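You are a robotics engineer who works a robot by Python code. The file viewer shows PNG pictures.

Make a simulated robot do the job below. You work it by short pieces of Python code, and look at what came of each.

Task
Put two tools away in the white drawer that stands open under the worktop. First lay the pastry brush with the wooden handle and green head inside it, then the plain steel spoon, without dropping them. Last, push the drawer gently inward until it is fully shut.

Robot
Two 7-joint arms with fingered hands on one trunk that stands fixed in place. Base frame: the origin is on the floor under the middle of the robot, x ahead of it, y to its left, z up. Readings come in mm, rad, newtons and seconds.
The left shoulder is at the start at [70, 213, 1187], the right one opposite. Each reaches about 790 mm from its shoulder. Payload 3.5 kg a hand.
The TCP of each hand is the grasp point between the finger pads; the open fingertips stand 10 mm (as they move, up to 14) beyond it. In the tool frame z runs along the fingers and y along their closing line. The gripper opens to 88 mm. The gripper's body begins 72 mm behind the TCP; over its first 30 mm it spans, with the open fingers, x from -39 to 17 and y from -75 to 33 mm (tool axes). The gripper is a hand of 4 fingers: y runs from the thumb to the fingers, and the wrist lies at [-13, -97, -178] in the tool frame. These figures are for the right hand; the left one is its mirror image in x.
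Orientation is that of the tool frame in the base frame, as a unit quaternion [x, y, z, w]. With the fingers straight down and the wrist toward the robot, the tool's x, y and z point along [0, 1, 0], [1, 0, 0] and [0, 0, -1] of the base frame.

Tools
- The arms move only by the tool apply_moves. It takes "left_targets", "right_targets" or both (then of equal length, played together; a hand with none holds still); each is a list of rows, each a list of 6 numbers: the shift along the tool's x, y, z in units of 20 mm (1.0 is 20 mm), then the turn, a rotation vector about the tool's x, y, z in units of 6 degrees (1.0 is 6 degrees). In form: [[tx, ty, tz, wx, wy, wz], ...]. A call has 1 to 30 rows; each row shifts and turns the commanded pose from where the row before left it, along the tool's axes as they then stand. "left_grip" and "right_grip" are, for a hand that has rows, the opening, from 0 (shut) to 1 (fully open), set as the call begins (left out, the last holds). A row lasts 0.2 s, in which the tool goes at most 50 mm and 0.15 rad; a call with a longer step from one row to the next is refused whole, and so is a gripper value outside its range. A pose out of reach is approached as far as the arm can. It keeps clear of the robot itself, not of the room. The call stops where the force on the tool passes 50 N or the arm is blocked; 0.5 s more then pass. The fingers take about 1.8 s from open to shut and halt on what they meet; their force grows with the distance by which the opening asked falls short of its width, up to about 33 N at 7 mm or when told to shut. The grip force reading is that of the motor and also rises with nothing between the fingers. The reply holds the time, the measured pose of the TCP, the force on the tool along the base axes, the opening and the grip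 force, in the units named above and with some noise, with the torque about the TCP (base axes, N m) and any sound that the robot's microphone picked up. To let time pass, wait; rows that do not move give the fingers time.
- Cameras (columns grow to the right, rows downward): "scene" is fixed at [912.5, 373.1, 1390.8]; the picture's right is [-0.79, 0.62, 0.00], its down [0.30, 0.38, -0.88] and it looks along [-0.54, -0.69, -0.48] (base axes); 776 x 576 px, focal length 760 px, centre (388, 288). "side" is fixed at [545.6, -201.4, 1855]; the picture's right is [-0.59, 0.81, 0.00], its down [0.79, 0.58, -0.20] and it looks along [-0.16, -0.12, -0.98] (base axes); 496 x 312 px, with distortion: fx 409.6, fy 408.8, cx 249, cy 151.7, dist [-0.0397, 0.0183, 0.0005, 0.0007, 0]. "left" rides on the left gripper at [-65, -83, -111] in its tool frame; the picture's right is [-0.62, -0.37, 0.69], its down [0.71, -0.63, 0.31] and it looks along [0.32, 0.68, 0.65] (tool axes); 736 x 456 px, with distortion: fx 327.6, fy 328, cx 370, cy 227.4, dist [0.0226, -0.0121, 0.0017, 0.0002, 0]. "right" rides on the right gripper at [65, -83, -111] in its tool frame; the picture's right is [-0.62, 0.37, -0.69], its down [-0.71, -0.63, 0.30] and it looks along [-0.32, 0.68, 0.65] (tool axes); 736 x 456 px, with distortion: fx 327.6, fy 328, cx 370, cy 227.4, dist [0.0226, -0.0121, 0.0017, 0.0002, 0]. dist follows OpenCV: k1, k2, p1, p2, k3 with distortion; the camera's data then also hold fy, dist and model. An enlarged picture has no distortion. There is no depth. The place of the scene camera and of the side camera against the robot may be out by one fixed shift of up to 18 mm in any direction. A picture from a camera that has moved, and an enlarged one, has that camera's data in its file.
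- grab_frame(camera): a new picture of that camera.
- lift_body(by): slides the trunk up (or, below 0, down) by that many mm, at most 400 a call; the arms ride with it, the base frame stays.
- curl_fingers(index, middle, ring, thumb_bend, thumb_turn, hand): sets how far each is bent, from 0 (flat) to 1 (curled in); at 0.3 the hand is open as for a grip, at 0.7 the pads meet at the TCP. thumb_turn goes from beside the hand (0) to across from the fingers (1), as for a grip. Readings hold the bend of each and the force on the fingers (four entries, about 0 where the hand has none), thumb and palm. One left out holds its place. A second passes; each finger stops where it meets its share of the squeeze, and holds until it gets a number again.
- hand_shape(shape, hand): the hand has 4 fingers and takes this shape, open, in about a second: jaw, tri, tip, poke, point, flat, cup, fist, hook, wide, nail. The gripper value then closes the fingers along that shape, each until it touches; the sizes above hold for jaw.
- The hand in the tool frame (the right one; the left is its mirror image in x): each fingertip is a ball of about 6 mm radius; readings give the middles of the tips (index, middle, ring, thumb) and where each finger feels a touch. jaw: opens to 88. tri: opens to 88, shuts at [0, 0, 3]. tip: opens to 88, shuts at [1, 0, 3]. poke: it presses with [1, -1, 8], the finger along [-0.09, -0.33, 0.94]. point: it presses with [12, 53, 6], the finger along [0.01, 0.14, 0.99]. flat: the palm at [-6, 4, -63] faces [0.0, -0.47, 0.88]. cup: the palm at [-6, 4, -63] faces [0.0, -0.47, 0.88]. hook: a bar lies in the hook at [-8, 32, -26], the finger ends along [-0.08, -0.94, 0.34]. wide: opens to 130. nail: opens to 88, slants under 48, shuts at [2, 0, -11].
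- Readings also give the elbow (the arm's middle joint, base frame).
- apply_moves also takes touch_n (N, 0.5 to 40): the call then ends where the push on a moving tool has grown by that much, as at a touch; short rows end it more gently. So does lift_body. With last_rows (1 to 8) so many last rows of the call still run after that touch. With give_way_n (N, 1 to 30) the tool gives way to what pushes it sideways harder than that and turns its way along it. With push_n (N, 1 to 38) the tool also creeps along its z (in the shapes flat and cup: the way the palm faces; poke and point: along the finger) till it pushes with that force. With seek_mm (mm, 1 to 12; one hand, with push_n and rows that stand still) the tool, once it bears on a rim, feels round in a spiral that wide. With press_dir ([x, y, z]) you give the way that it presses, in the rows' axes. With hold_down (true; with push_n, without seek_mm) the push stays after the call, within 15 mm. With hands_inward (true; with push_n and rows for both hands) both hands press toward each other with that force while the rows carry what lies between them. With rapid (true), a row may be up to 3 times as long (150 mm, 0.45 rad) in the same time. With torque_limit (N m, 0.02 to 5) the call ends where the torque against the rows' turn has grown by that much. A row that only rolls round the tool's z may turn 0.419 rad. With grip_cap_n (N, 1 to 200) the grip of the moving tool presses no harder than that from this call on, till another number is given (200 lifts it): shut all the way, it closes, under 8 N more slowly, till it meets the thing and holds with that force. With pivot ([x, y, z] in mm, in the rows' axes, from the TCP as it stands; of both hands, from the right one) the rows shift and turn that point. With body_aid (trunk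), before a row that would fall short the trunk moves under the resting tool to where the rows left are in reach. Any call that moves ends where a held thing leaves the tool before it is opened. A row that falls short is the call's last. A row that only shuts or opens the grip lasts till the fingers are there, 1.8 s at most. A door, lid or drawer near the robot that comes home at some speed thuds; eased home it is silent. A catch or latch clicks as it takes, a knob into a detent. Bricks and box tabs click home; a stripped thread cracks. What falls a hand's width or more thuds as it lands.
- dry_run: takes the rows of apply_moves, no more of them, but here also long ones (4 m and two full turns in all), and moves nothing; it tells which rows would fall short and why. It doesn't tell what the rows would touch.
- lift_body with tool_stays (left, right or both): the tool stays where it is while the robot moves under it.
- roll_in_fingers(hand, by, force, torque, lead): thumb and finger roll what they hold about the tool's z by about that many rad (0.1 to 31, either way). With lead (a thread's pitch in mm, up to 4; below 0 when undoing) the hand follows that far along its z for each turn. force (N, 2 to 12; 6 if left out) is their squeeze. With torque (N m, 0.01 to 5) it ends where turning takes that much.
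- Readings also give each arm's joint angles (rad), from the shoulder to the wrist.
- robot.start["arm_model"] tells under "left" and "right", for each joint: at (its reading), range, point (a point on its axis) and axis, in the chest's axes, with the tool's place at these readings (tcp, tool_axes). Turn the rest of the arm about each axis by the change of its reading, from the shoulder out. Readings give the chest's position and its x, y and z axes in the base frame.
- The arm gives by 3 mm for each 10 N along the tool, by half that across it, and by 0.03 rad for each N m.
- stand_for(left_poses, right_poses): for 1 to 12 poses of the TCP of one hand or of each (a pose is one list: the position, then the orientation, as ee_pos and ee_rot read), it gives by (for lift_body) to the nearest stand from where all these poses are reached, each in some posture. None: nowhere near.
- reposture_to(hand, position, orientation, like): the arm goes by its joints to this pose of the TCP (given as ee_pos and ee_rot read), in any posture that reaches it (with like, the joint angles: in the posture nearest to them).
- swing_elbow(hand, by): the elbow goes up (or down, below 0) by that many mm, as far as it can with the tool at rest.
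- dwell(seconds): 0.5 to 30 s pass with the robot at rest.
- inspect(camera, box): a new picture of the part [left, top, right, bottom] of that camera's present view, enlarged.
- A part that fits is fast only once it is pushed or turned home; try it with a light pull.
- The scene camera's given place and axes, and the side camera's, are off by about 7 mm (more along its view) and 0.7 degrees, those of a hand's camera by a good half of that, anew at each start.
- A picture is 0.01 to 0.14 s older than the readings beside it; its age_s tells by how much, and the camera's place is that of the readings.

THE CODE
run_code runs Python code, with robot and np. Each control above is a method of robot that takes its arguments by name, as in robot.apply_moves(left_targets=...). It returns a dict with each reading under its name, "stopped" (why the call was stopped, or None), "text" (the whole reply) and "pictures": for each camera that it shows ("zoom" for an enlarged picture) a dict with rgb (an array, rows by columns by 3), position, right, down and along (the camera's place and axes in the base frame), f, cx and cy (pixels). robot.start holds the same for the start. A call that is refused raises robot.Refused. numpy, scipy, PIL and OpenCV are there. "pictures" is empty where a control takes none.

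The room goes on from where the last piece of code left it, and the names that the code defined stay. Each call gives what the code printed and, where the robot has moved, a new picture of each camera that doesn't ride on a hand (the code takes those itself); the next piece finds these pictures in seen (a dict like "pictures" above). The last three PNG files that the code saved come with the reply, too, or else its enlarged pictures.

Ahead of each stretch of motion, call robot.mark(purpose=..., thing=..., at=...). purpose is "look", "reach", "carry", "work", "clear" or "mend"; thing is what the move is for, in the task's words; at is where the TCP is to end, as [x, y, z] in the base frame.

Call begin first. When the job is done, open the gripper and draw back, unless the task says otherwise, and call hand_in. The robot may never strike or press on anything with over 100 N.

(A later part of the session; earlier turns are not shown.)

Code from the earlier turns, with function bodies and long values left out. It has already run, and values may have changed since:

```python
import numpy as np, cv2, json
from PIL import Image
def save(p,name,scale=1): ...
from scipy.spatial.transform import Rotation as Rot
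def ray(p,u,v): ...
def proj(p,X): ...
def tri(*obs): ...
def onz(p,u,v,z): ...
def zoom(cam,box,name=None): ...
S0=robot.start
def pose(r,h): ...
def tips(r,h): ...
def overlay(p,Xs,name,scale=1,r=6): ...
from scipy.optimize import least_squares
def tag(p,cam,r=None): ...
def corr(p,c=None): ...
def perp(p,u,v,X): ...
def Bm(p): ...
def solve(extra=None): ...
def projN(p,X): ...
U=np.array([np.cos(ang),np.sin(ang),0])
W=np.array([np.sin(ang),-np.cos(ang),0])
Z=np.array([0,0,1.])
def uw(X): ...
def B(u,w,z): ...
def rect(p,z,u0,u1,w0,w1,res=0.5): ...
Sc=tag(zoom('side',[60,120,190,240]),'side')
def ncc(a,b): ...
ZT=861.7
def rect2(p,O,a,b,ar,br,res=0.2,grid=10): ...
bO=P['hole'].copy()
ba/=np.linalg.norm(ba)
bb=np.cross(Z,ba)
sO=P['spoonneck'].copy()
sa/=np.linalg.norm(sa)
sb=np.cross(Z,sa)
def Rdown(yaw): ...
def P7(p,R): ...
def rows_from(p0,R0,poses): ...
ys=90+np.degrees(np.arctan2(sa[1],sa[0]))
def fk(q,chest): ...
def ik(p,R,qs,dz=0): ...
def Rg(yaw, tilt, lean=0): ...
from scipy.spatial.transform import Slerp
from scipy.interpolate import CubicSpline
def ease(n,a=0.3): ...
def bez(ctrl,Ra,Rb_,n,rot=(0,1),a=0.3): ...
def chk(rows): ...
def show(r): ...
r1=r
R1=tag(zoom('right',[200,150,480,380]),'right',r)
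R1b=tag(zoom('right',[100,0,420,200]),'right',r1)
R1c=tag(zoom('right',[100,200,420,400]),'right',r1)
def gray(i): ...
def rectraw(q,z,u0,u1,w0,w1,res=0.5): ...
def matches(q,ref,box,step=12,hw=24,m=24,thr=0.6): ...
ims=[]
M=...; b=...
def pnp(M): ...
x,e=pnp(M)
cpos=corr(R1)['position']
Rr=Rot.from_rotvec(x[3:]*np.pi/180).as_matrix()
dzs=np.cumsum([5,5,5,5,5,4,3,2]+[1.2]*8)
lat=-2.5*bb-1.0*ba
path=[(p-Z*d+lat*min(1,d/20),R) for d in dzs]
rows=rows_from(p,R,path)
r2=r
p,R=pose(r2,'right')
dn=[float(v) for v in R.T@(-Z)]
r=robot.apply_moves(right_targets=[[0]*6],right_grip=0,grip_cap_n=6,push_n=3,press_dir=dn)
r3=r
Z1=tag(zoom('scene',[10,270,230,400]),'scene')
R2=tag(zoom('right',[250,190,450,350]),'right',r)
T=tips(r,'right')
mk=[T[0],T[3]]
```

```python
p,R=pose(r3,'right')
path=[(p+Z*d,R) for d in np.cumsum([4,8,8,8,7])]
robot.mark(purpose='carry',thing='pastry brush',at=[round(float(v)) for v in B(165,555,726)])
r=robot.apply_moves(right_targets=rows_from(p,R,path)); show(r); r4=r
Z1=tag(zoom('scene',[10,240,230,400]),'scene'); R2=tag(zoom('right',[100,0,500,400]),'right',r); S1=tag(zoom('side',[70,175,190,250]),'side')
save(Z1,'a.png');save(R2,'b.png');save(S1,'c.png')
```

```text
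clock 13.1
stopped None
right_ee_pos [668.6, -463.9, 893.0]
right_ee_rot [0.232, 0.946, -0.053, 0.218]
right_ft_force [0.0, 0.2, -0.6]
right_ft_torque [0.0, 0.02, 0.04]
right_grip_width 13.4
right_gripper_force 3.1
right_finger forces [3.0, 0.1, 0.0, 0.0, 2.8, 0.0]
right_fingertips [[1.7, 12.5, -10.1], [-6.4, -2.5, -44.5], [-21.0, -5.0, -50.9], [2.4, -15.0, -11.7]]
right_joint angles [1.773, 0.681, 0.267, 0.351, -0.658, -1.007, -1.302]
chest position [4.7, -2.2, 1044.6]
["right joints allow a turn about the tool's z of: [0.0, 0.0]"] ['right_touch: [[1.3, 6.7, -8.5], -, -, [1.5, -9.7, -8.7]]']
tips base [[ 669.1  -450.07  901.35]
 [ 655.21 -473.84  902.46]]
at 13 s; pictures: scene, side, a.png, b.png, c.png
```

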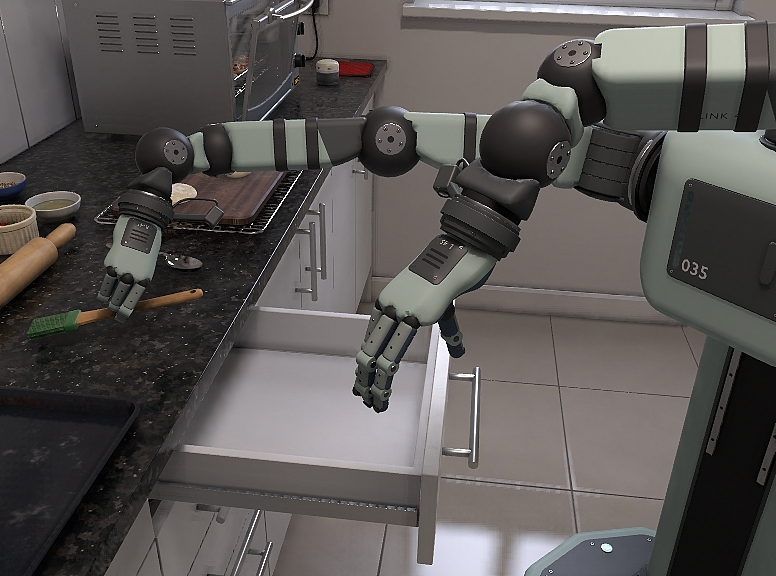

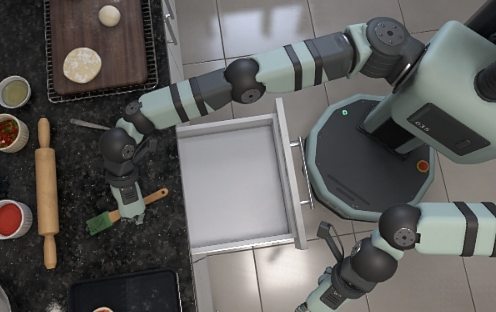

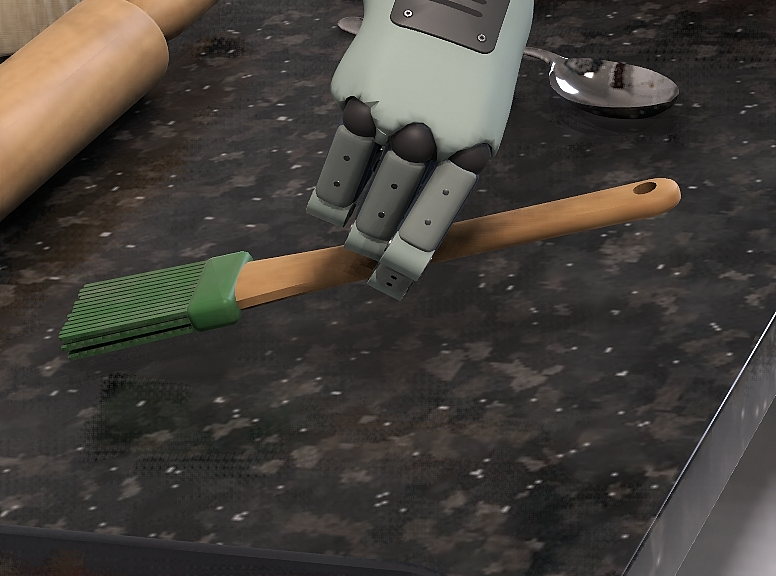

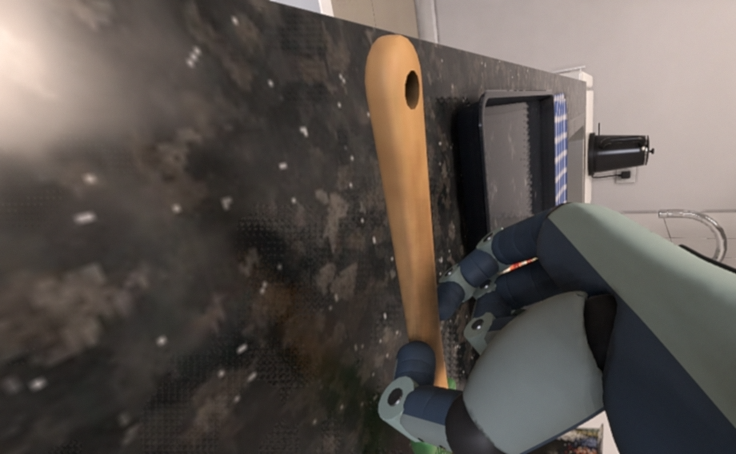

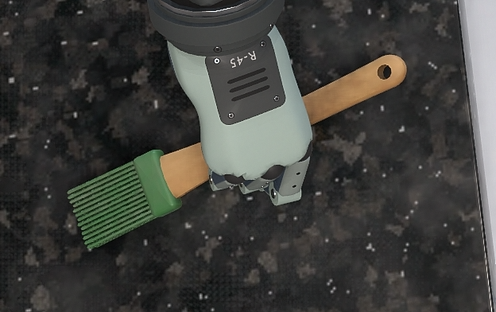

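```python
def T3(*o): return tri(*[(corr(p),u,v) for p,u,v in o])
h,e=T3((Z1,645,187),(S1,384,72)); print(h,e)
tA,e=T3((Z1,60,336),(S1,88,248)); print(tA,e)
tB,e=T3((Z1,81,289),(S1,68,193)); print(tB,e)
d=(tA+tB)/2-h; print(np.linalg.norm(d),np.degrees(np.arcsin(d[2]/np.linalg.norm(d))),np.degrees(np.arctan2(d[1],d[0])))
print(r4['text'])
```

```text
[ 590.47 -418.92  921.53] [0.1, 0.1]
[ 768.81 -498.37  886.84] [0.4, 0.4]
[ 753.38 -528.46  884.96] [0.2, 0.2]
198.2749024078536 -10.35143151642765 -28.97867998544803
clock: 13.1
left_ee_pos: [561.0, -39.7, 1007.0]
left_ee_rot: [0.706, 0.708, 0.0, -0.001]
left_ft_force: [-0.2, 0.7, 0.7]
left_ft_torque: [0.01, -0.01, 0.0]
left_grip_width: 87.7
left_gripper_force: 0.1
left_shape: jaw
left_bend: [0.3, 0.3, 0.3, 0.3, 0.97]
left_finger forces: [0.0, 0.0, 0.0, 0.0, 0.0, 0.0]
left_fingertips: [[-4.3, 48.5, 2.2], [8.3, 49.7, 2.8], [23.4, 49.9, 0.2], [0.7, -49.9, 0.3]]
left_joint angles: [2.419, -0.113, 1.0, 1.316, 1.037, -0.337, -0.108]
left_elbow: [274.9, 157.1, 1253.1]
right_ee_pos: [668.6, -463.9, 893.0]
right_ee_rot: [0.232, 0.946, -0.053, 0.218]
right_ft_force: [0.0, 0.2, -0.6]
right_ft_torque: [0.0, 0.02, 0.04]
right_grip_width: 13.4
right_gripper_force: 3.1
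right_shape: nail
right_bend: [0.73, 0.97, 0.99, 0.5, 1.0]
right_finger forces: [3.0, 0.1, 0.0, 0.0, 2.8, 0.0]
right_fingertips: [[1.7, 12.5, -10.1], [-6.4, -2.5, -44.5], [-21.0, -5.0, -50.9], [2.4, -15.0, -11.7]]
right_touch: [[1.3, 6.7, -8.5], -, -, [1.5, -9.7, -8.7]]
right_joint angles: [1.773, 0.681, 0.267, 0.351, -0.658, -1.007, -1.302]
right_elbow: [304.3, -392.5, 1066.3]
right joints allow a turn about the tool's z of: [0.0, 0.0]
trunk travel left (down, up): [-609.0, 231.0]
chest position: [4.7, -2.2, 1044.6]
chest axes: [[1.0, 0.0, -0.0038], [0.0, 1.0, 0.002], [0.0038, -0.002, 1.0]]
at 13 s; pictures: none, as the robot has not moved
```

```python
r=robot.apply_moves(right_targets=[[0]*6],right_grip=0,grip_cap_n=11); show(r); r5=r
Z1=tag(zoom('scene',[10,240,230,400]),'scene'); R2=tag(zoom('right',[250,190,450,350]),'right',r)
save(Z1,'a.png');save(R2,'b.png')
```

```text
clock 13.9
stopped None
right_ee_pos [668.5, -464.1, 892.9]
right_ee_rot [0.232, 0.946, -0.053, 0.218]
right_ft_force [0.9, 0.6, -0.6]
right_ft_torque [0.02, 0.0, -0.01]
right_grip_width 12.6
right_gripper_force 5.4
right_finger forces [4.3, 0.0, 0.0, 0.1, 4.3, 0.0]
right_fingertips [[2.6, 11.7, -10.1], [-6.8, -1.7, -46.8], [-21.0, -4.0, -52.6], [2.8, -15.3, -10.8]]
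right_joint angles [1.773, 0.681, 0.265, 0.353, -0.658, -1.007, -1.3]
chest position [4.6, -2.2, 1044.6]
["right joints allow a turn about the tool's z of: [0.0, 0.0]"] ['right_touch: [[-0.3, 7.0, -7.8], -, -, [0.6, -9.5, -8.5]]']
tips base [[ 667.92 -450.61  900.86]
 [ 655.   -474.32  901.37]]
at 14 s; pictures: scene, side, a.png, b.png
```

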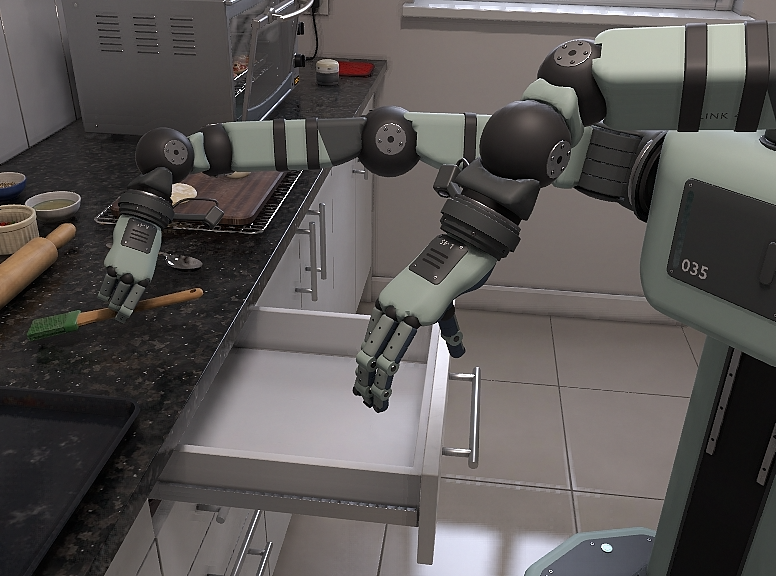

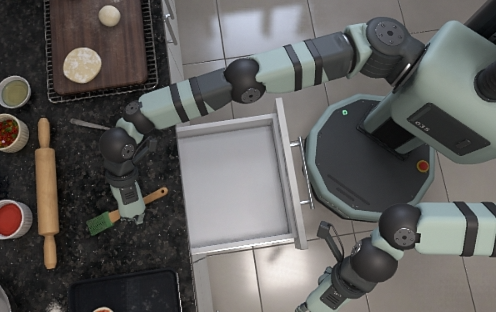

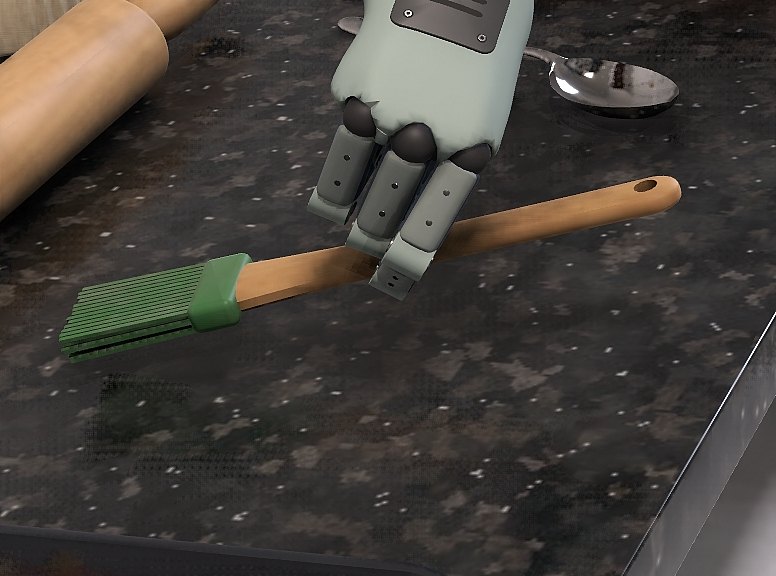

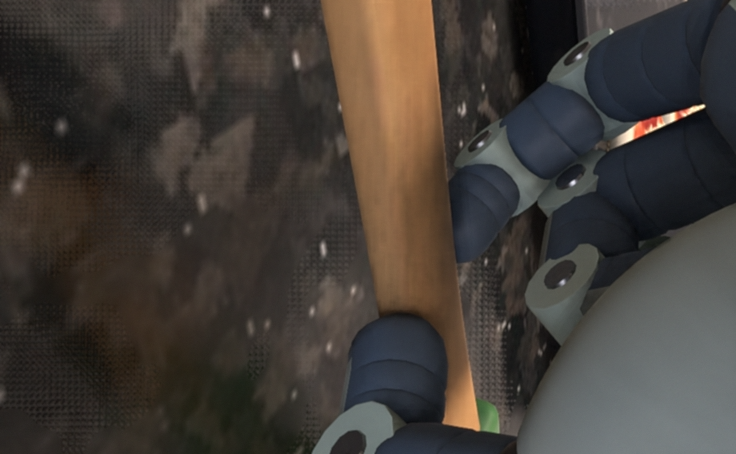

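```python
def spline(wps,n,a=0.3):
    wps=np.array(wps,float); L=np.r_[0,np.cumsum(np.linalg.norm(np.diff(wps,axis=0),axis=1))]
    cs=CubicSpline(L/L[-1],wps,bc_type='natural'); C=cs(np.linspace(0,1,600))
    L=np.r_[0,np.cumsum(np.linalg.norm(np.diff(C,axis=0),axis=1))]; L/=L[-1]; ss=ease(n,a)
    return [np.array([np.interp(s,L,C[:,j]) for j in range(3)]) for s in ss],ss
def mkpath(wps,Ra,Rb_,n,rot=(0,1),g=np.zeros(3),a=0.3):
    Ps,ss=spline(wps,n,a); sl=Slerp([0,1],Rot.from_matrix([Ra,Rb_])); out=[]
    for X,s in zip(Ps,ss):
        Q=sl(np.clip((s-rot[0])/(rot[1]-rot[0]),0,1)).as_matrix(); out.append((X-Q@g,Q))
    return out
p,R=pose(r5,'right'); g=np.array([1,-1,-9.]); G0=p+R@g; print(uw(G0))
off=np.array([3.9,1.7,2.0])
loc=lambda X:R.T@(X-off-p)
hl=loc(h-11*d/np.linalg.norm(d)-Z*4); tl=[loc(t-Z*zz) for t in (tA,tB) for zz in (0,12)]
Rpl=Rg(46.5,26)
path=mkpath([G0,B(148,730,924),B(163,600,922),B(170,546,868),B(170,551,817),B(170,572,778)],R,Rpl,19,rot=(0.05,0.65),g=g)
np.set_printoptions(precision=0)
for q,Q in path: print(uw(q+Q@g),'end',uw(q+Q@hl),'tip low',uw(q+Q@tl[1]),uw(q+Q@tl[3]),'cam',uw(q+Q@[73,-100,-127]))
np.set_printoptions(precision=2)
rows=rows_from(p,R,path); chk(rows)
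print(robot.dry_run(right_targets=rows+rows_from(*path[-1],[(B(170,585,730)-Rpl@g,Rpl)]))['text'])
```

```text
[139.34 797.05 900.55]
[140. 795. 901.] end [112. 700. 918.] tip low [184. 893. 874.] [152. 903. 872.] cam [ 11. 713. 976.]
[141. 788. 904.] end [113. 693. 921.] tip low [185. 886. 876.] [153. 896. 875.] cam [ 11. 706. 979.]
[142. 776. 909.] end [115. 681. 926.] tip low [186. 874. 881.] [154. 885. 879.] cam [ 13. 694. 983.]
[144. 760. 915.] end [119. 664. 931.] tip low [187. 859. 887.] [154. 868. 885.] cam [ 17. 675. 989.]
[147. 738. 922.] end [125. 642. 938.] tip low [186. 839. 894.] [154. 847. 892.] cam [ 22. 650. 996.]
[150. 712. 929.] end [131. 615. 945.] tip low [186. 814. 901.] [153. 821. 899.] cam [  29.  619. 1003.]
[153. 684. 933.] end [138. 586. 950.] tip low [186. 787. 905.] [153. 793. 904.] cam [  35.  587. 1008.]
[157. 656. 934.] end [144. 558. 951.] tip low [185. 759. 907.] [152. 765. 905.] cam [  42.  555. 1009.]
[160. 627. 931.] end [151. 529. 948.] tip low [185. 732. 903.] [151. 736. 901.] cam [  49.  523. 1005.]
[163. 600. 922.] end [158. 502. 939.] tip low [185. 706. 895.] [151. 709. 893.] cam [ 56. 492. 997.]
[166. 576. 908.] end [164. 477. 925.] tip low [184. 682. 880.] [150. 684. 879.] cam [ 62. 463. 983.]
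[169. 556. 888.] end [168. 457. 905.] tip low [185. 662. 860.] [151. 663. 859.] cam [ 67. 442. 963.]
[170. 545. 862.] end [170. 446. 879.] tip low [186. 651. 834.] [152. 652. 833.] cam [ 69. 431. 936.]
[170. 546. 835.] end [170. 447. 851.] tip low [186. 652. 807.] [153. 653. 805.] cam [ 69. 432. 909.]
[170. 553. 813.] end [170. 454. 830.] tip low [186. 659. 785.] [152. 660. 784.] cam [ 68. 438. 888.]
[170. 560. 797.] end [170. 462. 814.] tip low [186. 667. 770.] [152. 668. 768.] cam [ 68. 446. 872.]
[170. 567. 787.] end [170. 468. 803.] tip low [186. 673. 759.] [152. 674. 757.] cam [ 68. 453. 861.]
[170. 571. 780.] end [170. 472. 797.] tip low [186. 677. 753.] [152. 678. 751.] cam [ 68. 457. 855.]
[170. 572. 778.] end [170. 473. 795.] tip low [186. 679. 750.] [152. 680. 749.] cam [ 68. 458. 852.]
rows 19 max mm 28.5 max rad 0.035
every row is in reach
right fingertips at the last pose, as now bent (base frame): [[539.0, -279.0, 730.0], [525.0, -283.0, 768.0], [530.0, -292.0, 779.0], [521.0, -298.0, 732.0]]
at 14 s; pictures: scene, side
```

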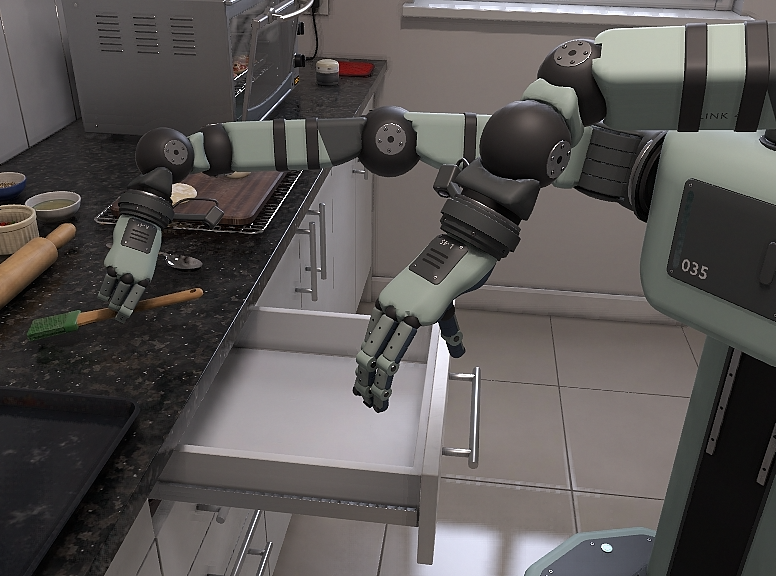

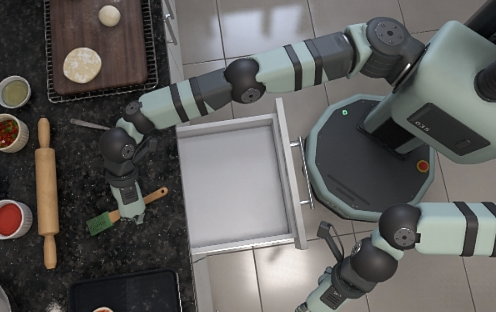

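```python
path=mkpath([G0,B(148,735,928),B(163,600,940),B(170,538,882),B(170,546,820),B(170,572,778)],R,Rpl,20,rot=(0.05,0.65),g=g)
print([tuple(int(v) for v in uw(q+Q@tl[3])[1:]) for q,Q in path]); print([tuple(int(v) for v in uw(q+Q@hl)[1:]) for q,Q in path])
rows=rows_from(p,R,path); chk(rows)
robot.mark(purpose='carry',thing='pastry brush',at=[round(float(v)) for v in B(170,585,734)-Rpl@g])
r=robot.apply_moves(right_targets=rows); show(r); r6=r; print(path[-1][0], r['right_elbow'])
Z1=tag(zoom('scene',[150,280,470,520]),'scene'); S1=tag(zoom('side',[160,110,330,260]),'side'); H=tag(robot.grab_frame(camera='right')['pictures']['right'],'right',r)
save(Z1,'a.png');save(S1,'b.png',1.5);save(H,'c.png')
```

```text
[(903, 871), (896, 875), (885, 880), (870, 887), (850, 895), (825, 904), (798, 912), (769, 917), (740, 917), (711, 911), (684, 899), (661, 880), (646, 856), (643, 827), (649, 801), (658, 781), (667, 766), (673, 756), (678, 750), (679, 748)]
[(699, 918), (693, 921), (682, 926), (666, 933), (645, 942), (620, 951), (591, 959), (562, 964), (533, 963), (504, 957), (478, 945), (455, 927), (440, 902), (437, 873), (442, 847), (451, 827), (460, 812), (467, 802), (471, 796), (473, 794)]
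rows 20 max mm 29.1 max rad 0.033
clock 18.8
stopped None
right_ee_pos [526.4, -282.9, 772.3]
right_ee_rot [0.359, 0.906, -0.084, 0.209]
right_ft_force [-0.5, 0.3, -0.7]
right_ft_torque [0.0, 0.0, -0.02]
right_grip_width 11.7
right_gripper_force 4.9
right_finger forces [4.5, 0.1, 0.0, 0.0, 4.6, 0.1]
right_fingertips [[1.2, 9.5, -9.8], [-7.6, -1.8, -47.8], [-21.5, -3.4, -54.5], [2.8, -15.3, -10.8]]
right_joint angles [2.161, -0.042, -0.534, 1.965, -0.817, 0.45, -1.171]
chest position [3.1, -1.2, 1046.5]
["right joints allow a turn about the tool's z of: [0.698, -2.443]"] ['right_touch: [[0.7, 7.5, -7.9], -, -, [0.5, -9.2, -8.2]]']
tips base [[ 529.01 -272.28  780.56]
 [ 510.64 -289.06  780.81]]
[ 529.86 -285.03  770.35] [327.5, -214.9, 1189.9]
at 19 s; pictures: scene, side, a.png, b.png, c.png
```

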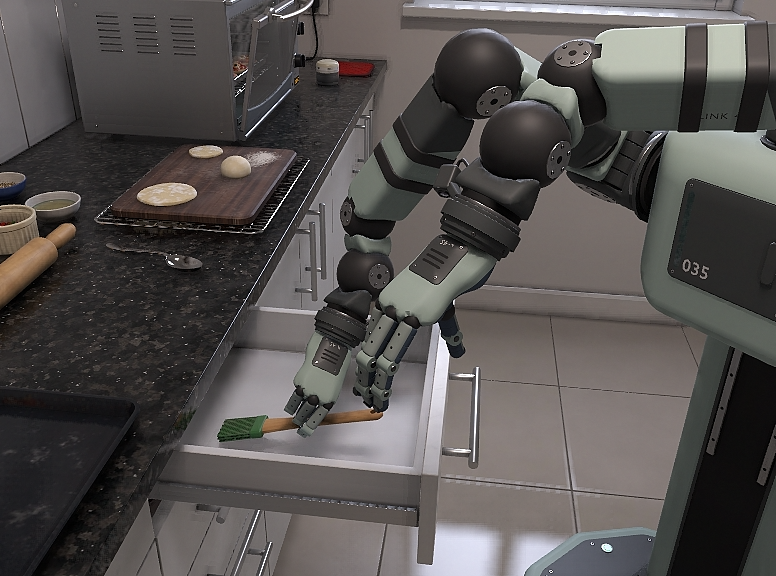

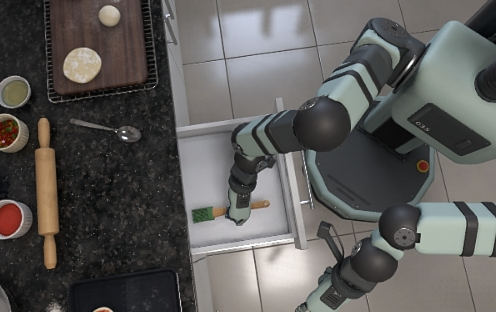

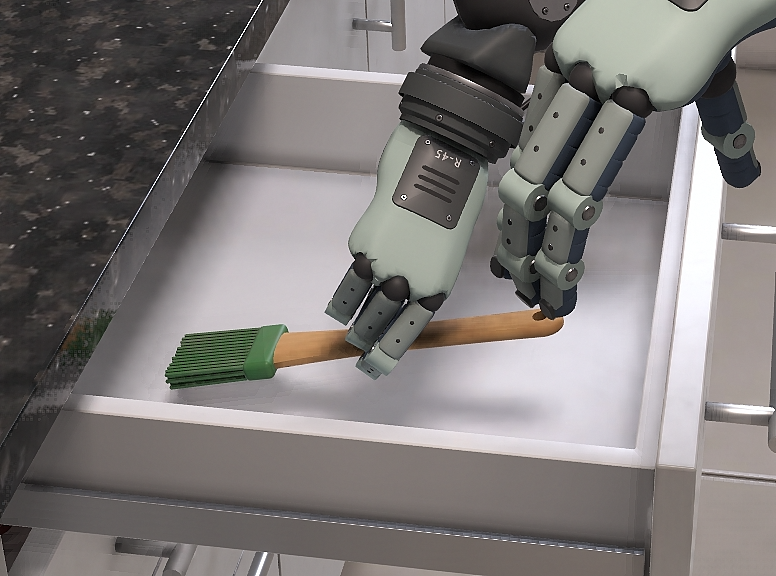

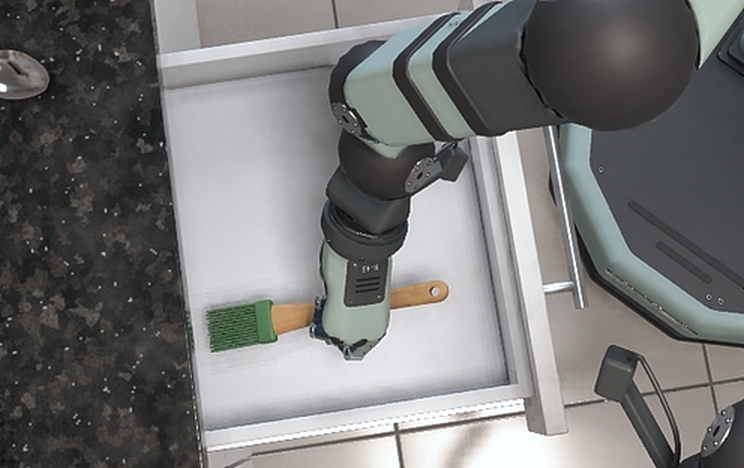

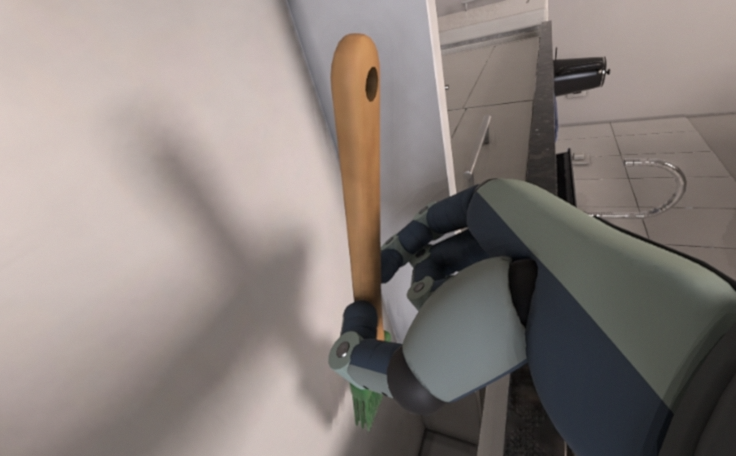

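```python
p,R=pose(r6,'right')
dzs=np.cumsum([4,5,5,5,5,5,4,3,2]+[1.2]*14)
path=[(p-Z*d+W*12*min(1,d/19),R) for d in dzs]
r=robot.apply_moves(right_targets=rows_from(p,R,path),touch_n=2.0); show(r); r7=r
Z1=tag(zoom('scene',[170,370,420,480]),'scene'); S1=tag(zoom('side',[180,170,300,245]),'side'); H=tag(robot.grab_frame(camera='right')['pictures']['right'],'right',r)
save(Z1,'a.png');save(S1,'b.png',1.5);save(H,'c.png')
```

```text
clock 22.6
stopped stopped in row 16 (right hand): the force on the tool changed by as much as was asked; the commanded pose now lies on the row's line, as far along as the tool got
right_ee_pos [536.3, -291.8, 727.1]
right_ee_rot [0.359, 0.906, -0.084, 0.21]
right_ft_force [-0.2, -0.1, -0.1]
right_ft_torque [0.0, -0.03, -0.02]
right_grip_width 11.6
right_gripper_force 4.5
right_finger forces [4.0, 0.0, 0.0, 0.0, 4.1, 0.0]
right_fingertips [[1.2, 9.5, -9.8], [-7.6, -1.8, -47.8], [-21.7, -3.6, -54.1], [2.8, -15.3, -10.8]]
right_joint angles [2.018, 0.012, -0.503, 1.845, -0.791, 0.496, -1.168]
chest position [3.1, -1.1, 1046.5]
["right joints allow a turn about the tool's z of: [0.698, -2.618]", "stopped in row 16 (right hand): the force on the tool changed by as much as was asked; the commanded pose now lies on the row's line, as far along as the tool got"] ['right_touch: [[1.5, 7.4, -8.1], -, -, [0.8, -10.8, -8.3]]']
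tips base [[ 538.89 -281.18  735.36]
 [ 520.53 -297.95  735.58]]
at 23 s; pictures: scene, side, a.png, b.png, c.png
```

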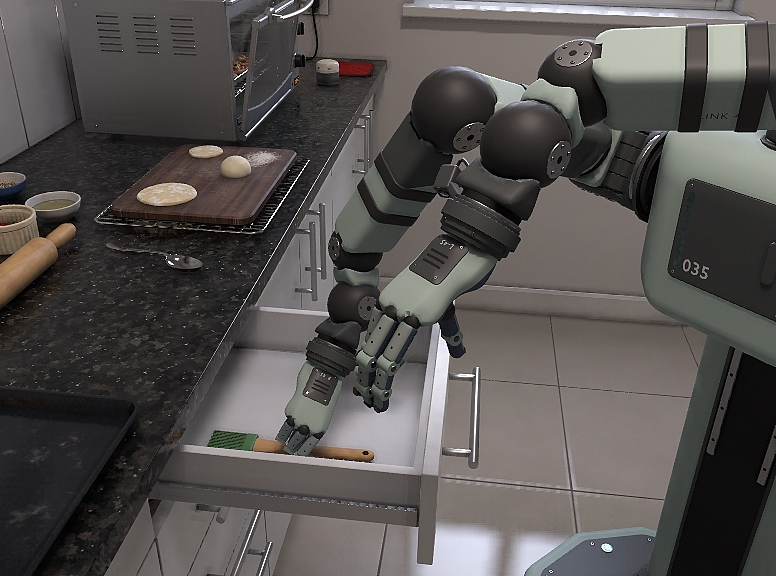

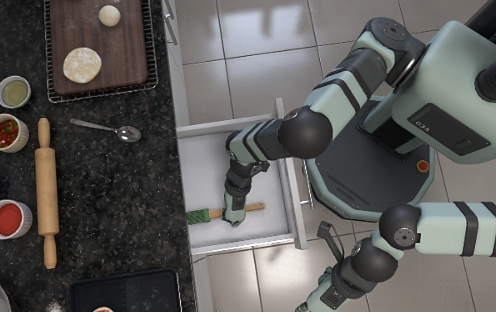

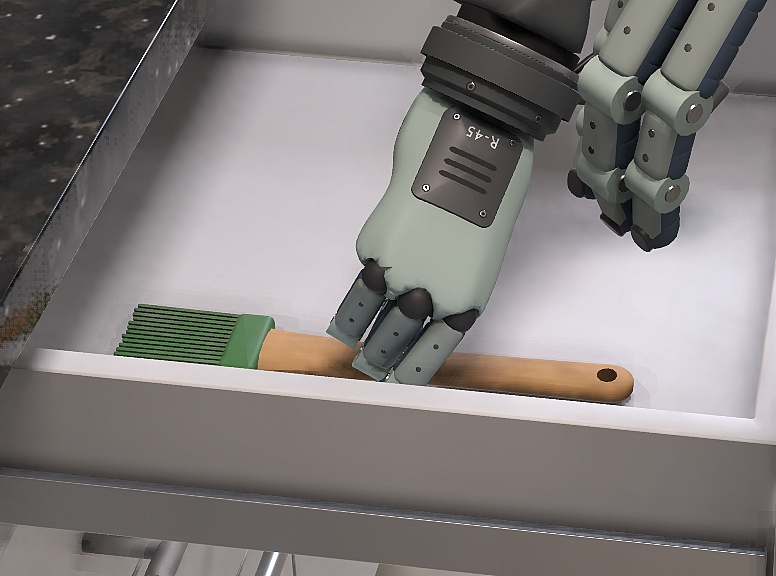

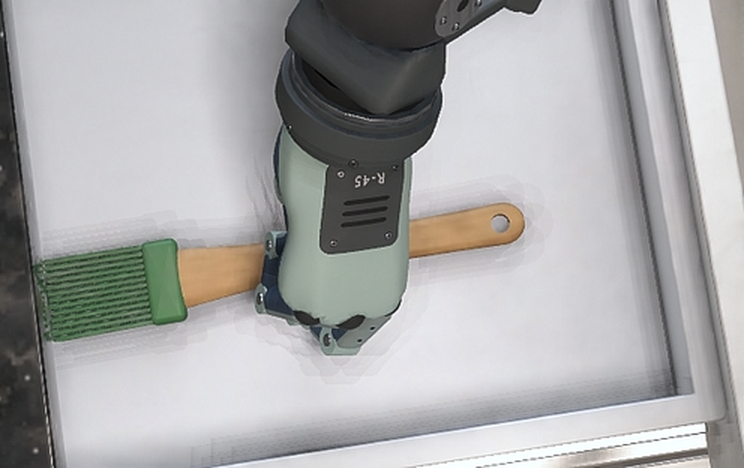

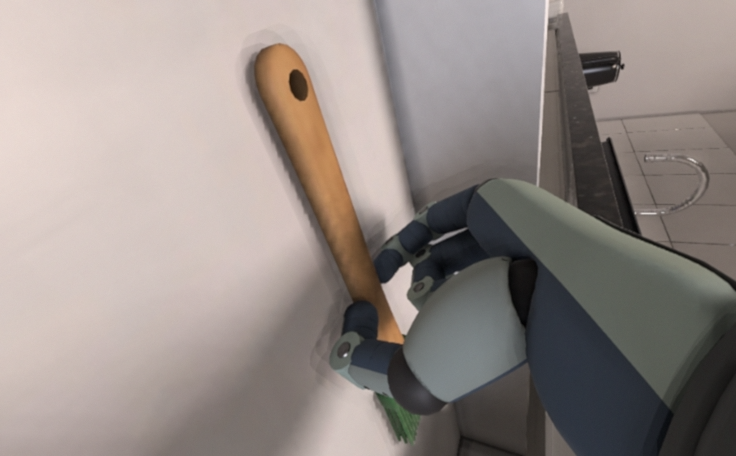

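```python
p,R=pose(r7,'right')
robot.mark(purpose='clear',thing='pastry brush',at=[round(float(v)) for v in p])
r=robot.apply_moves(right_targets=[[0]*6],right_grip=31/88); show(r); r8=r
H=tag(robot.grab_frame(camera='right')['pictures']['right'],'right',r); save(H,'c.png')
p,R=pose(r8,'right'); g=np.array([2,0,-11.]); G0=p+R@g
sG=sO+sa*14; sG[2]=ZT+15.5
Rs_g=Rg(ys,17)
preS=sG+Z*28-off*[1,1,0]-np.array([2,-3,0])
print(uw(G0),uw(preS))
path=mkpath([G0,G0+Z*60-W*3,B(150,600,885),B(40,725,935),B(-48,818,928),preS],R,Rs_g,17,rot=(0.25,0.9),g=g)
print([tuple(int(v) for v in uw(q+Q@g)) for q,Q in path])
rows=rows_from(p,R,path); chk(rows)
print(robot.dry_run(right_targets=rows+rows_from(*path[-1],[(sG-Rs_g@g,Rs_g)]))['text'])
```

```text
clock 24.0
stopped None
right_ee_pos [536.5, -291.9, 727.0]
right_ee_rot [0.359, 0.906, -0.083, 0.209]
right_ft_force [-0.2, 0.2, 0.1]
right_ft_torque [0.01, 0.01, 0.0]
right_grip_width 30.6
right_gripper_force 0.0
right_finger forces [0.0, 0.0, 0.0, 0.0, 0.0, 0.0]
right_fingertips [[0.6, 21.0, -9.6], [-7.3, -2.6, -40.2], [-21.5, -6.4, -46.4], [0.9, -21.5, -11.8]]
right_joint angles [2.018, 0.012, -0.503, 1.843, -0.791, 0.496, -1.169]
chest position [3.2, -1.2, 1046.5]
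["right joints allow a turn about the tool's z of: [0.698, -2.618]"] []
tips base [[ 547.43 -273.35  735.36]
 [ 517.42 -303.47  737.22]]
[170.73 579.75 736.01] [-62.91 826.64 905.2 ]
[(170, 579, 740), (171, 578, 752), (171, 576, 772), (170, 577, 801), (165, 581, 837), (154, 594, 875), (135, 616, 903), (109, 645, 919), (82, 676, 926), (55, 707, 931), (28, 738, 937), (1, 769, 943), (-23, 796, 943), (-43, 814, 933), (-54, 822, 918), (-60, 825, 908), (-62, 826, 905)]
rows 17 max mm 41.6 max rad 0.058
every row is in reach
right fingertips at the last pose, as now bent (base frame): [[565.0, -621.0, 877.0], [542.0, -629.0, 908.0], [544.0, -641.0, 919.0], [525.0, -637.0, 879.0]]
at 24 s; pictures: scene, side, c.png
```

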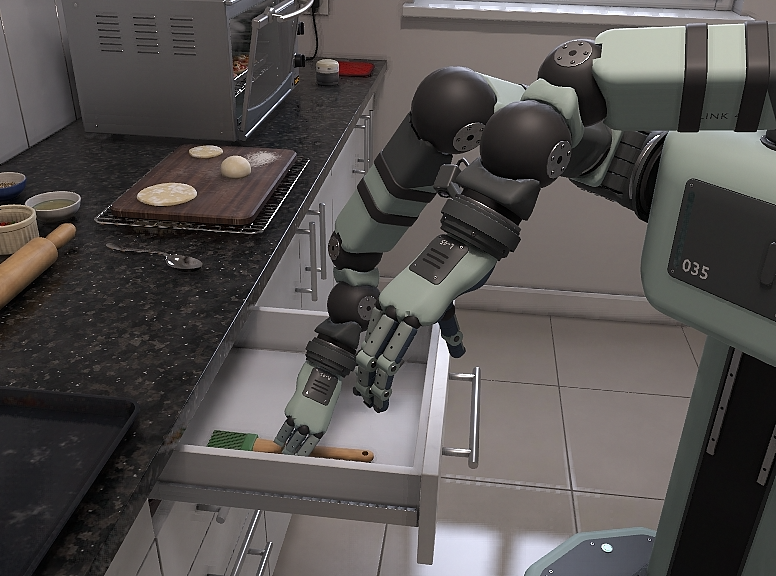

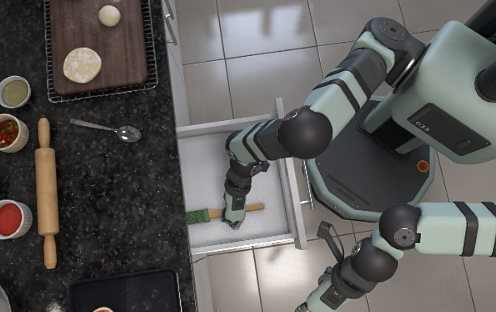

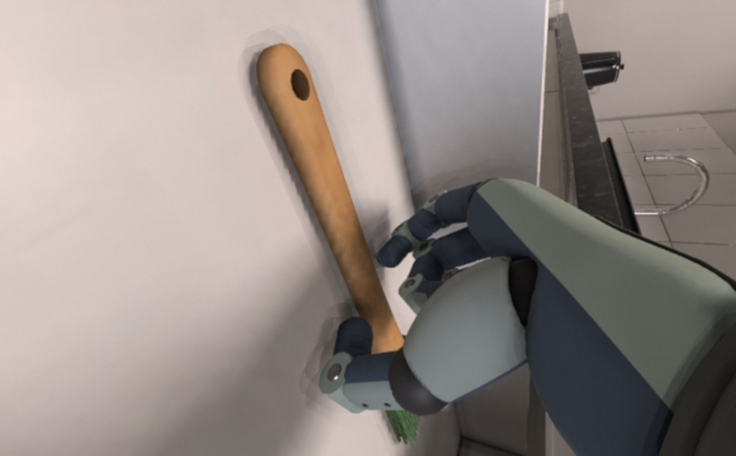

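```python
sd=corr(S0['pictures']['side']); print('rack edge',uw(onz(sd,50,101,880)),uw(onz(sd,157,88,880)))
robot.mark(purpose='reach',thing='steel spoon',at=[round(float(v)) for v in sG-Rs_g@g])
r=robot.apply_moves(right_targets=rows); show(r); r9=r; print(path[-1][0])
Ra_=tag(zoom('right',[200,150,480,380]),'right',r); Rb2=tag(zoom('right',[100,0,420,200]),'right',r); Rc2=tag(zoom('right',[100,200,420,400]),'right',r)
Z1=tag(zoom('scene',[90,195,220,295]),'scene'); Rz=tag(zoom('right',[260,200,420,340]),'right',r)
T=tips(r,'right'); mk=[T[0],T[3],sG]
overlay(corr(Z1),mk,'a.png');overlay(corr(Ra_),mk,'b.png');save(Rz,'c.png')
M=[]
for p_ in (Ra_,Rb2,Rc2):
    mm,a,b=matches(corr(p_),corr(Sc),(-130,100,690,930)); M+=mm; print(len(mm))
x,e=pnp(M); print(x,e)
```

```text
rack edge [-155.5   977.66  880.  ] [-148.12  708.32  880.  ]
clock 28.6
stopped None
right_ee_pos [541.0, -630.1, 896.8]
right_ee_rot [0.549, 0.822, -0.083, 0.123]
right_ft_force [-0.1, -1.4, 0.7]
right_ft_torque [-0.02, 0.05, -0.02]
right_grip_width 30.6
right_gripper_force 0.0
right_finger forces [0.0, 0.0, 0.0, 0.1, 0.1, 0.1]
right_fingertips [[0.6, 21.0, -9.6], [-7.3, -2.6, -40.2], [-21.5, -6.4, -46.4], [0.9, -21.5, -11.8]]
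right_joint angles [2.18, 0.806, -0.599, 0.73, -0.84, -0.569, -0.712]
chest position [5.3, -2.7, 1047.1]
["right joints allow a turn about the tool's z of: [2.618, -0.175]"] []
tips base [[ 559.11 -618.92  905.77]
 [ 519.5  -634.33  907.85]]
[ 544.22 -631.85  895.27]
47
74
19
[ 3.88  1.84  1.31 -0.15  0.02 -0.17] 0.09032827497102858
at 29 s; pictures: scene, side, a.png, b.png, c.png
```

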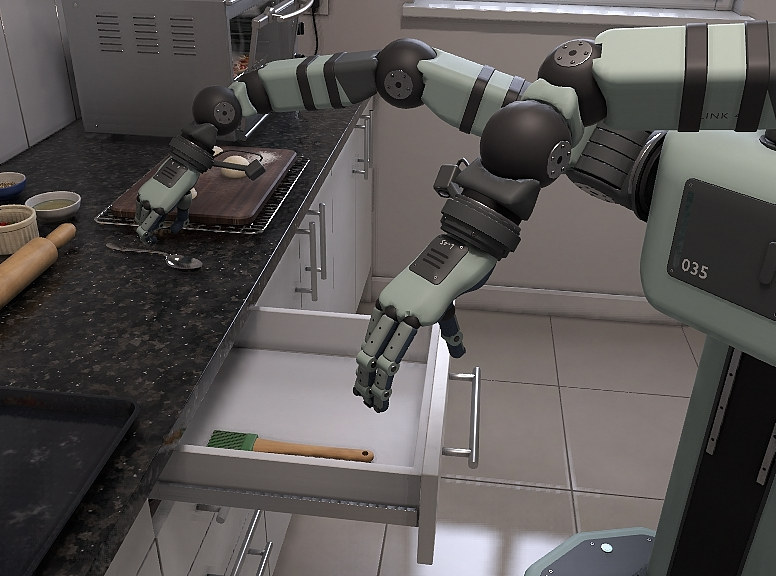

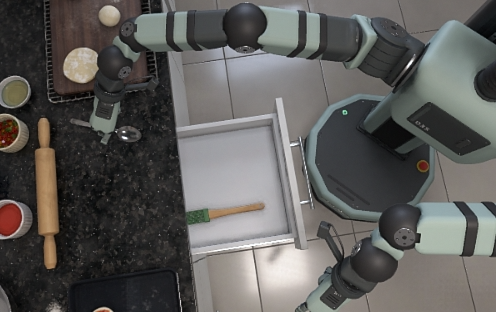

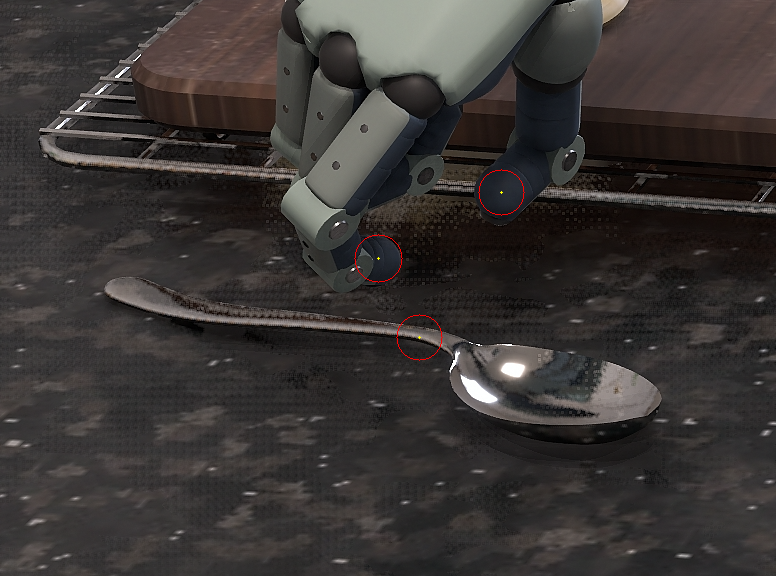

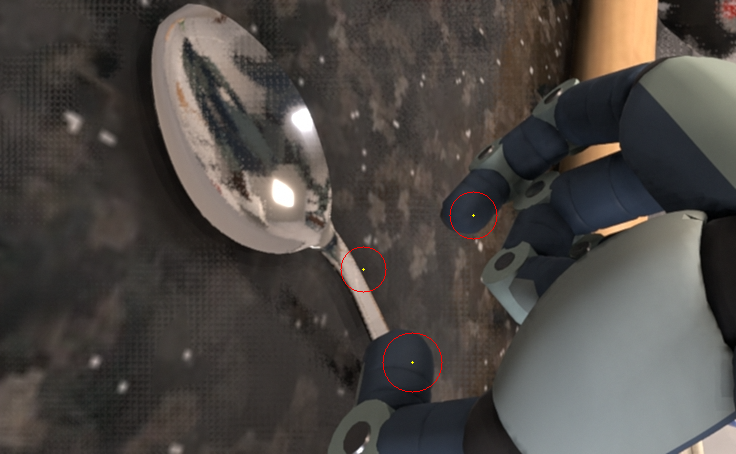

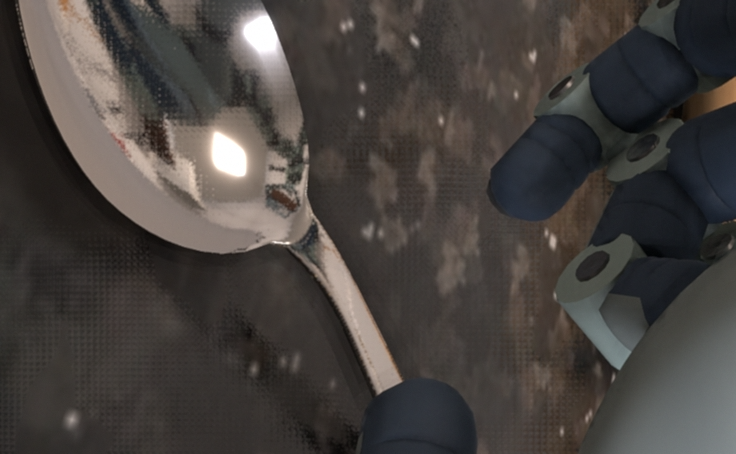

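```python
def fix(p,x):
    q=corr(p); Rr=Rot.from_rotvec(x[3:]*np.pi/180).as_matrix(); q['position']=q['position']+x[:3]
    for k in('right','down','along'): q[k]=Rr@q[k]
    return q
Hq=fix(Rz,x); Zq=corr(Z1)
ti,e1=tri((Zq,379,259),(Hq,530,182)); tt,e2=tri((Zq,499,196),(Hq,421,432)); print(ti,e1,ti-T[0]); print(tt,e2,tt-T[3])
def sp(X): return np.array([(X-sO)@sa,(X-sO)@sb,X[2]-ZT])
print('tips in spoon frame',sp(ti),sp(tt),' by readings',sp(T[0]),sp(T[3]))
ims=[]
o=sO.copy();o[2]=ZT
for q in (Hq,Zq):
    s=np.arange(-15,50,0.08); t=np.arange(28,4,-0.08); X=o+s[None,:,None]*sa+t[:,None,None]*Z
    u,v=projN(q,X); im=cv2.remap(q['rgb'],(u-.5).astype(np.float32),(v-.5).astype(np.float32),cv2.INTER_CUBIC); im=(255*(im/255.)**.7).astype(np.uint8)
    for gz in range(6,28,2): cv2.line(im,(0,int((28-gz)/.08)),(im.shape[1],int((28-gz)/.08)),(0,160,160) if gz!=16 else (255,0,0),1); cv2.putText(im,str(gz),(2,int((28-gz)/.08)),0,.4,(255,255,0))
    for gs in range(-10,50,10): cv2.line(im,(int((gs+15)/.08),0),(int((gs+15)/.08),300),(0,160,160),1); cv2.putText(im,str(gs),(int((gs+15)/.08),12),0,.4,(255,255,0))
    ims.append(im)
Image.fromarray(np.vstack(ims)).save('a.png')
for q in (Hq,Zq):
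    d=sG-q['position']; print('view dir',d@sa,d@sb,d[2],'dz per lateral',d[2]/(d@sb))
```

```text
[ 560.14 -615.46  907.22] [0.0, 0.0] [1.03 3.46 1.44]
[ 521.16 -632.02  907.98] [0.0, 0.0] [1.66 2.31 0.13]
tips in spoon frame [ 6.71 16.1  45.52] [  6.86 -26.25  46.28]  by readings [ 9.5  13.81 44.07] [  8.35 -28.68  46.15]
view dir 100.13415226353328 84.65983540852193 -104.81928196573233 dz per lateral -1.238122912239694
view dir 774.0185616927357 -713.0090550640411 -497.9433640435768 dz per lateral 0.6983689204323674
at 29 s; pictures: a.png
```

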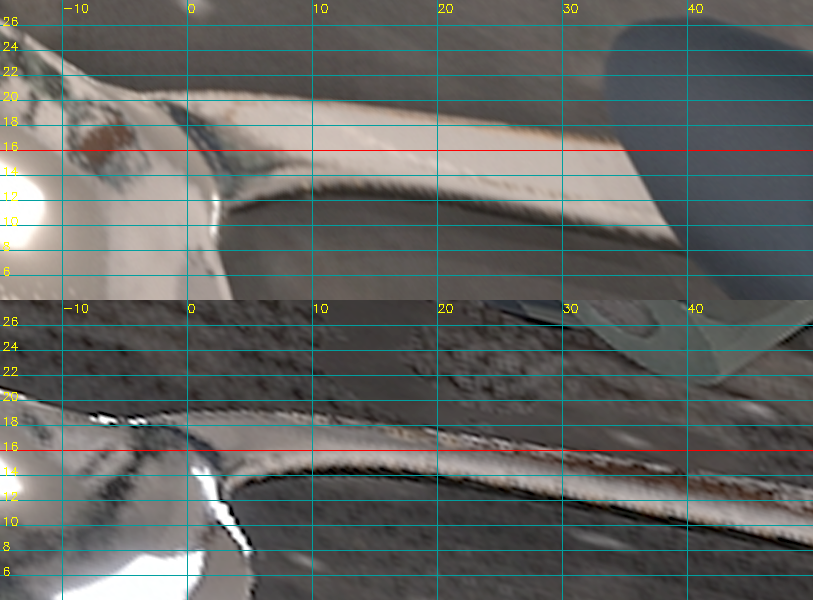

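```python
p,R=pose(r9,'right')
dl=sb*4.7+sa*6.8
path=[(p-Z*30*s+dl*min(1,s/0.6),R) for s in ease(6,0.35)]
robot.mark(purpose='reach',thing='steel spoon',at=[round(float(v)) for v in path[-1][0]])
r=robot.apply_moves(right_targets=rows_from(p,R,path),right_grip=19/88); show(r); r10=r; print(path[-1][0])
Ra_=tag(zoom('right',[200,150,480,380]),'right',r); Rb2=tag(zoom('right',[100,0,420,200]),'right',r); Rc2=tag(zoom('right',[100,200,420,400]),'right',r)
Z1=tag(zoom('scene',[110,210,210,285]),'scene'); Rz=tag(zoom('right',[290,220,430,350]),'right',r)
T=tips(r,'right')
save(Z1,'a.png');save(Rz,'c.png')
M=[]
for p_ in (Ra_,Rb2,Rc2):
    mm,a,b=matches(corr(p_),corr(Sc),(-130,100,690,930)); M+=mm; print(len(mm))
x,e=pnp(M); print(x,e, Rz['f'],Z1['f'])
```

```text
clock 30.1
stopped None
right_ee_pos [548.3, -636.2, 864.3]
right_ee_rot [0.55, 0.822, -0.082, 0.124]
right_ft_force [-0.2, 1.1, 0.4]
right_ft_torque [0.0, -0.01, 0.01]
right_grip_width 19.5
right_gripper_force 0.2
right_finger forces [0.1, 0.1, 0.0, 0.1, 0.0, 0.1]
right_fingertips [[1.9, 14.2, -9.5], [-7.3, -2.6, -40.2], [-21.5, -6.4, -46.4], [2.5, -17.6, -11.7]]
right_joint angles [2.037, 0.859, -0.457, 0.621, -0.801, -0.588, -0.733]
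chest position [5.5, -3.1, 1047.1]
["right joints allow a turn about the tool's z of: [2.443, 0.0]"] []
tips base [[ 559.65 -626.52  872.84]
 [ 529.79 -637.54  874.72]]
[ 547.97 -634.55  866.8 ]
14
49
0
[ 3.89  1.82 -0.46 -0.28  0.03 -0.21] 0.06551695349045872 1151.2 5833.4
at 30 s; pictures: scene, side, a.png, c.png
```

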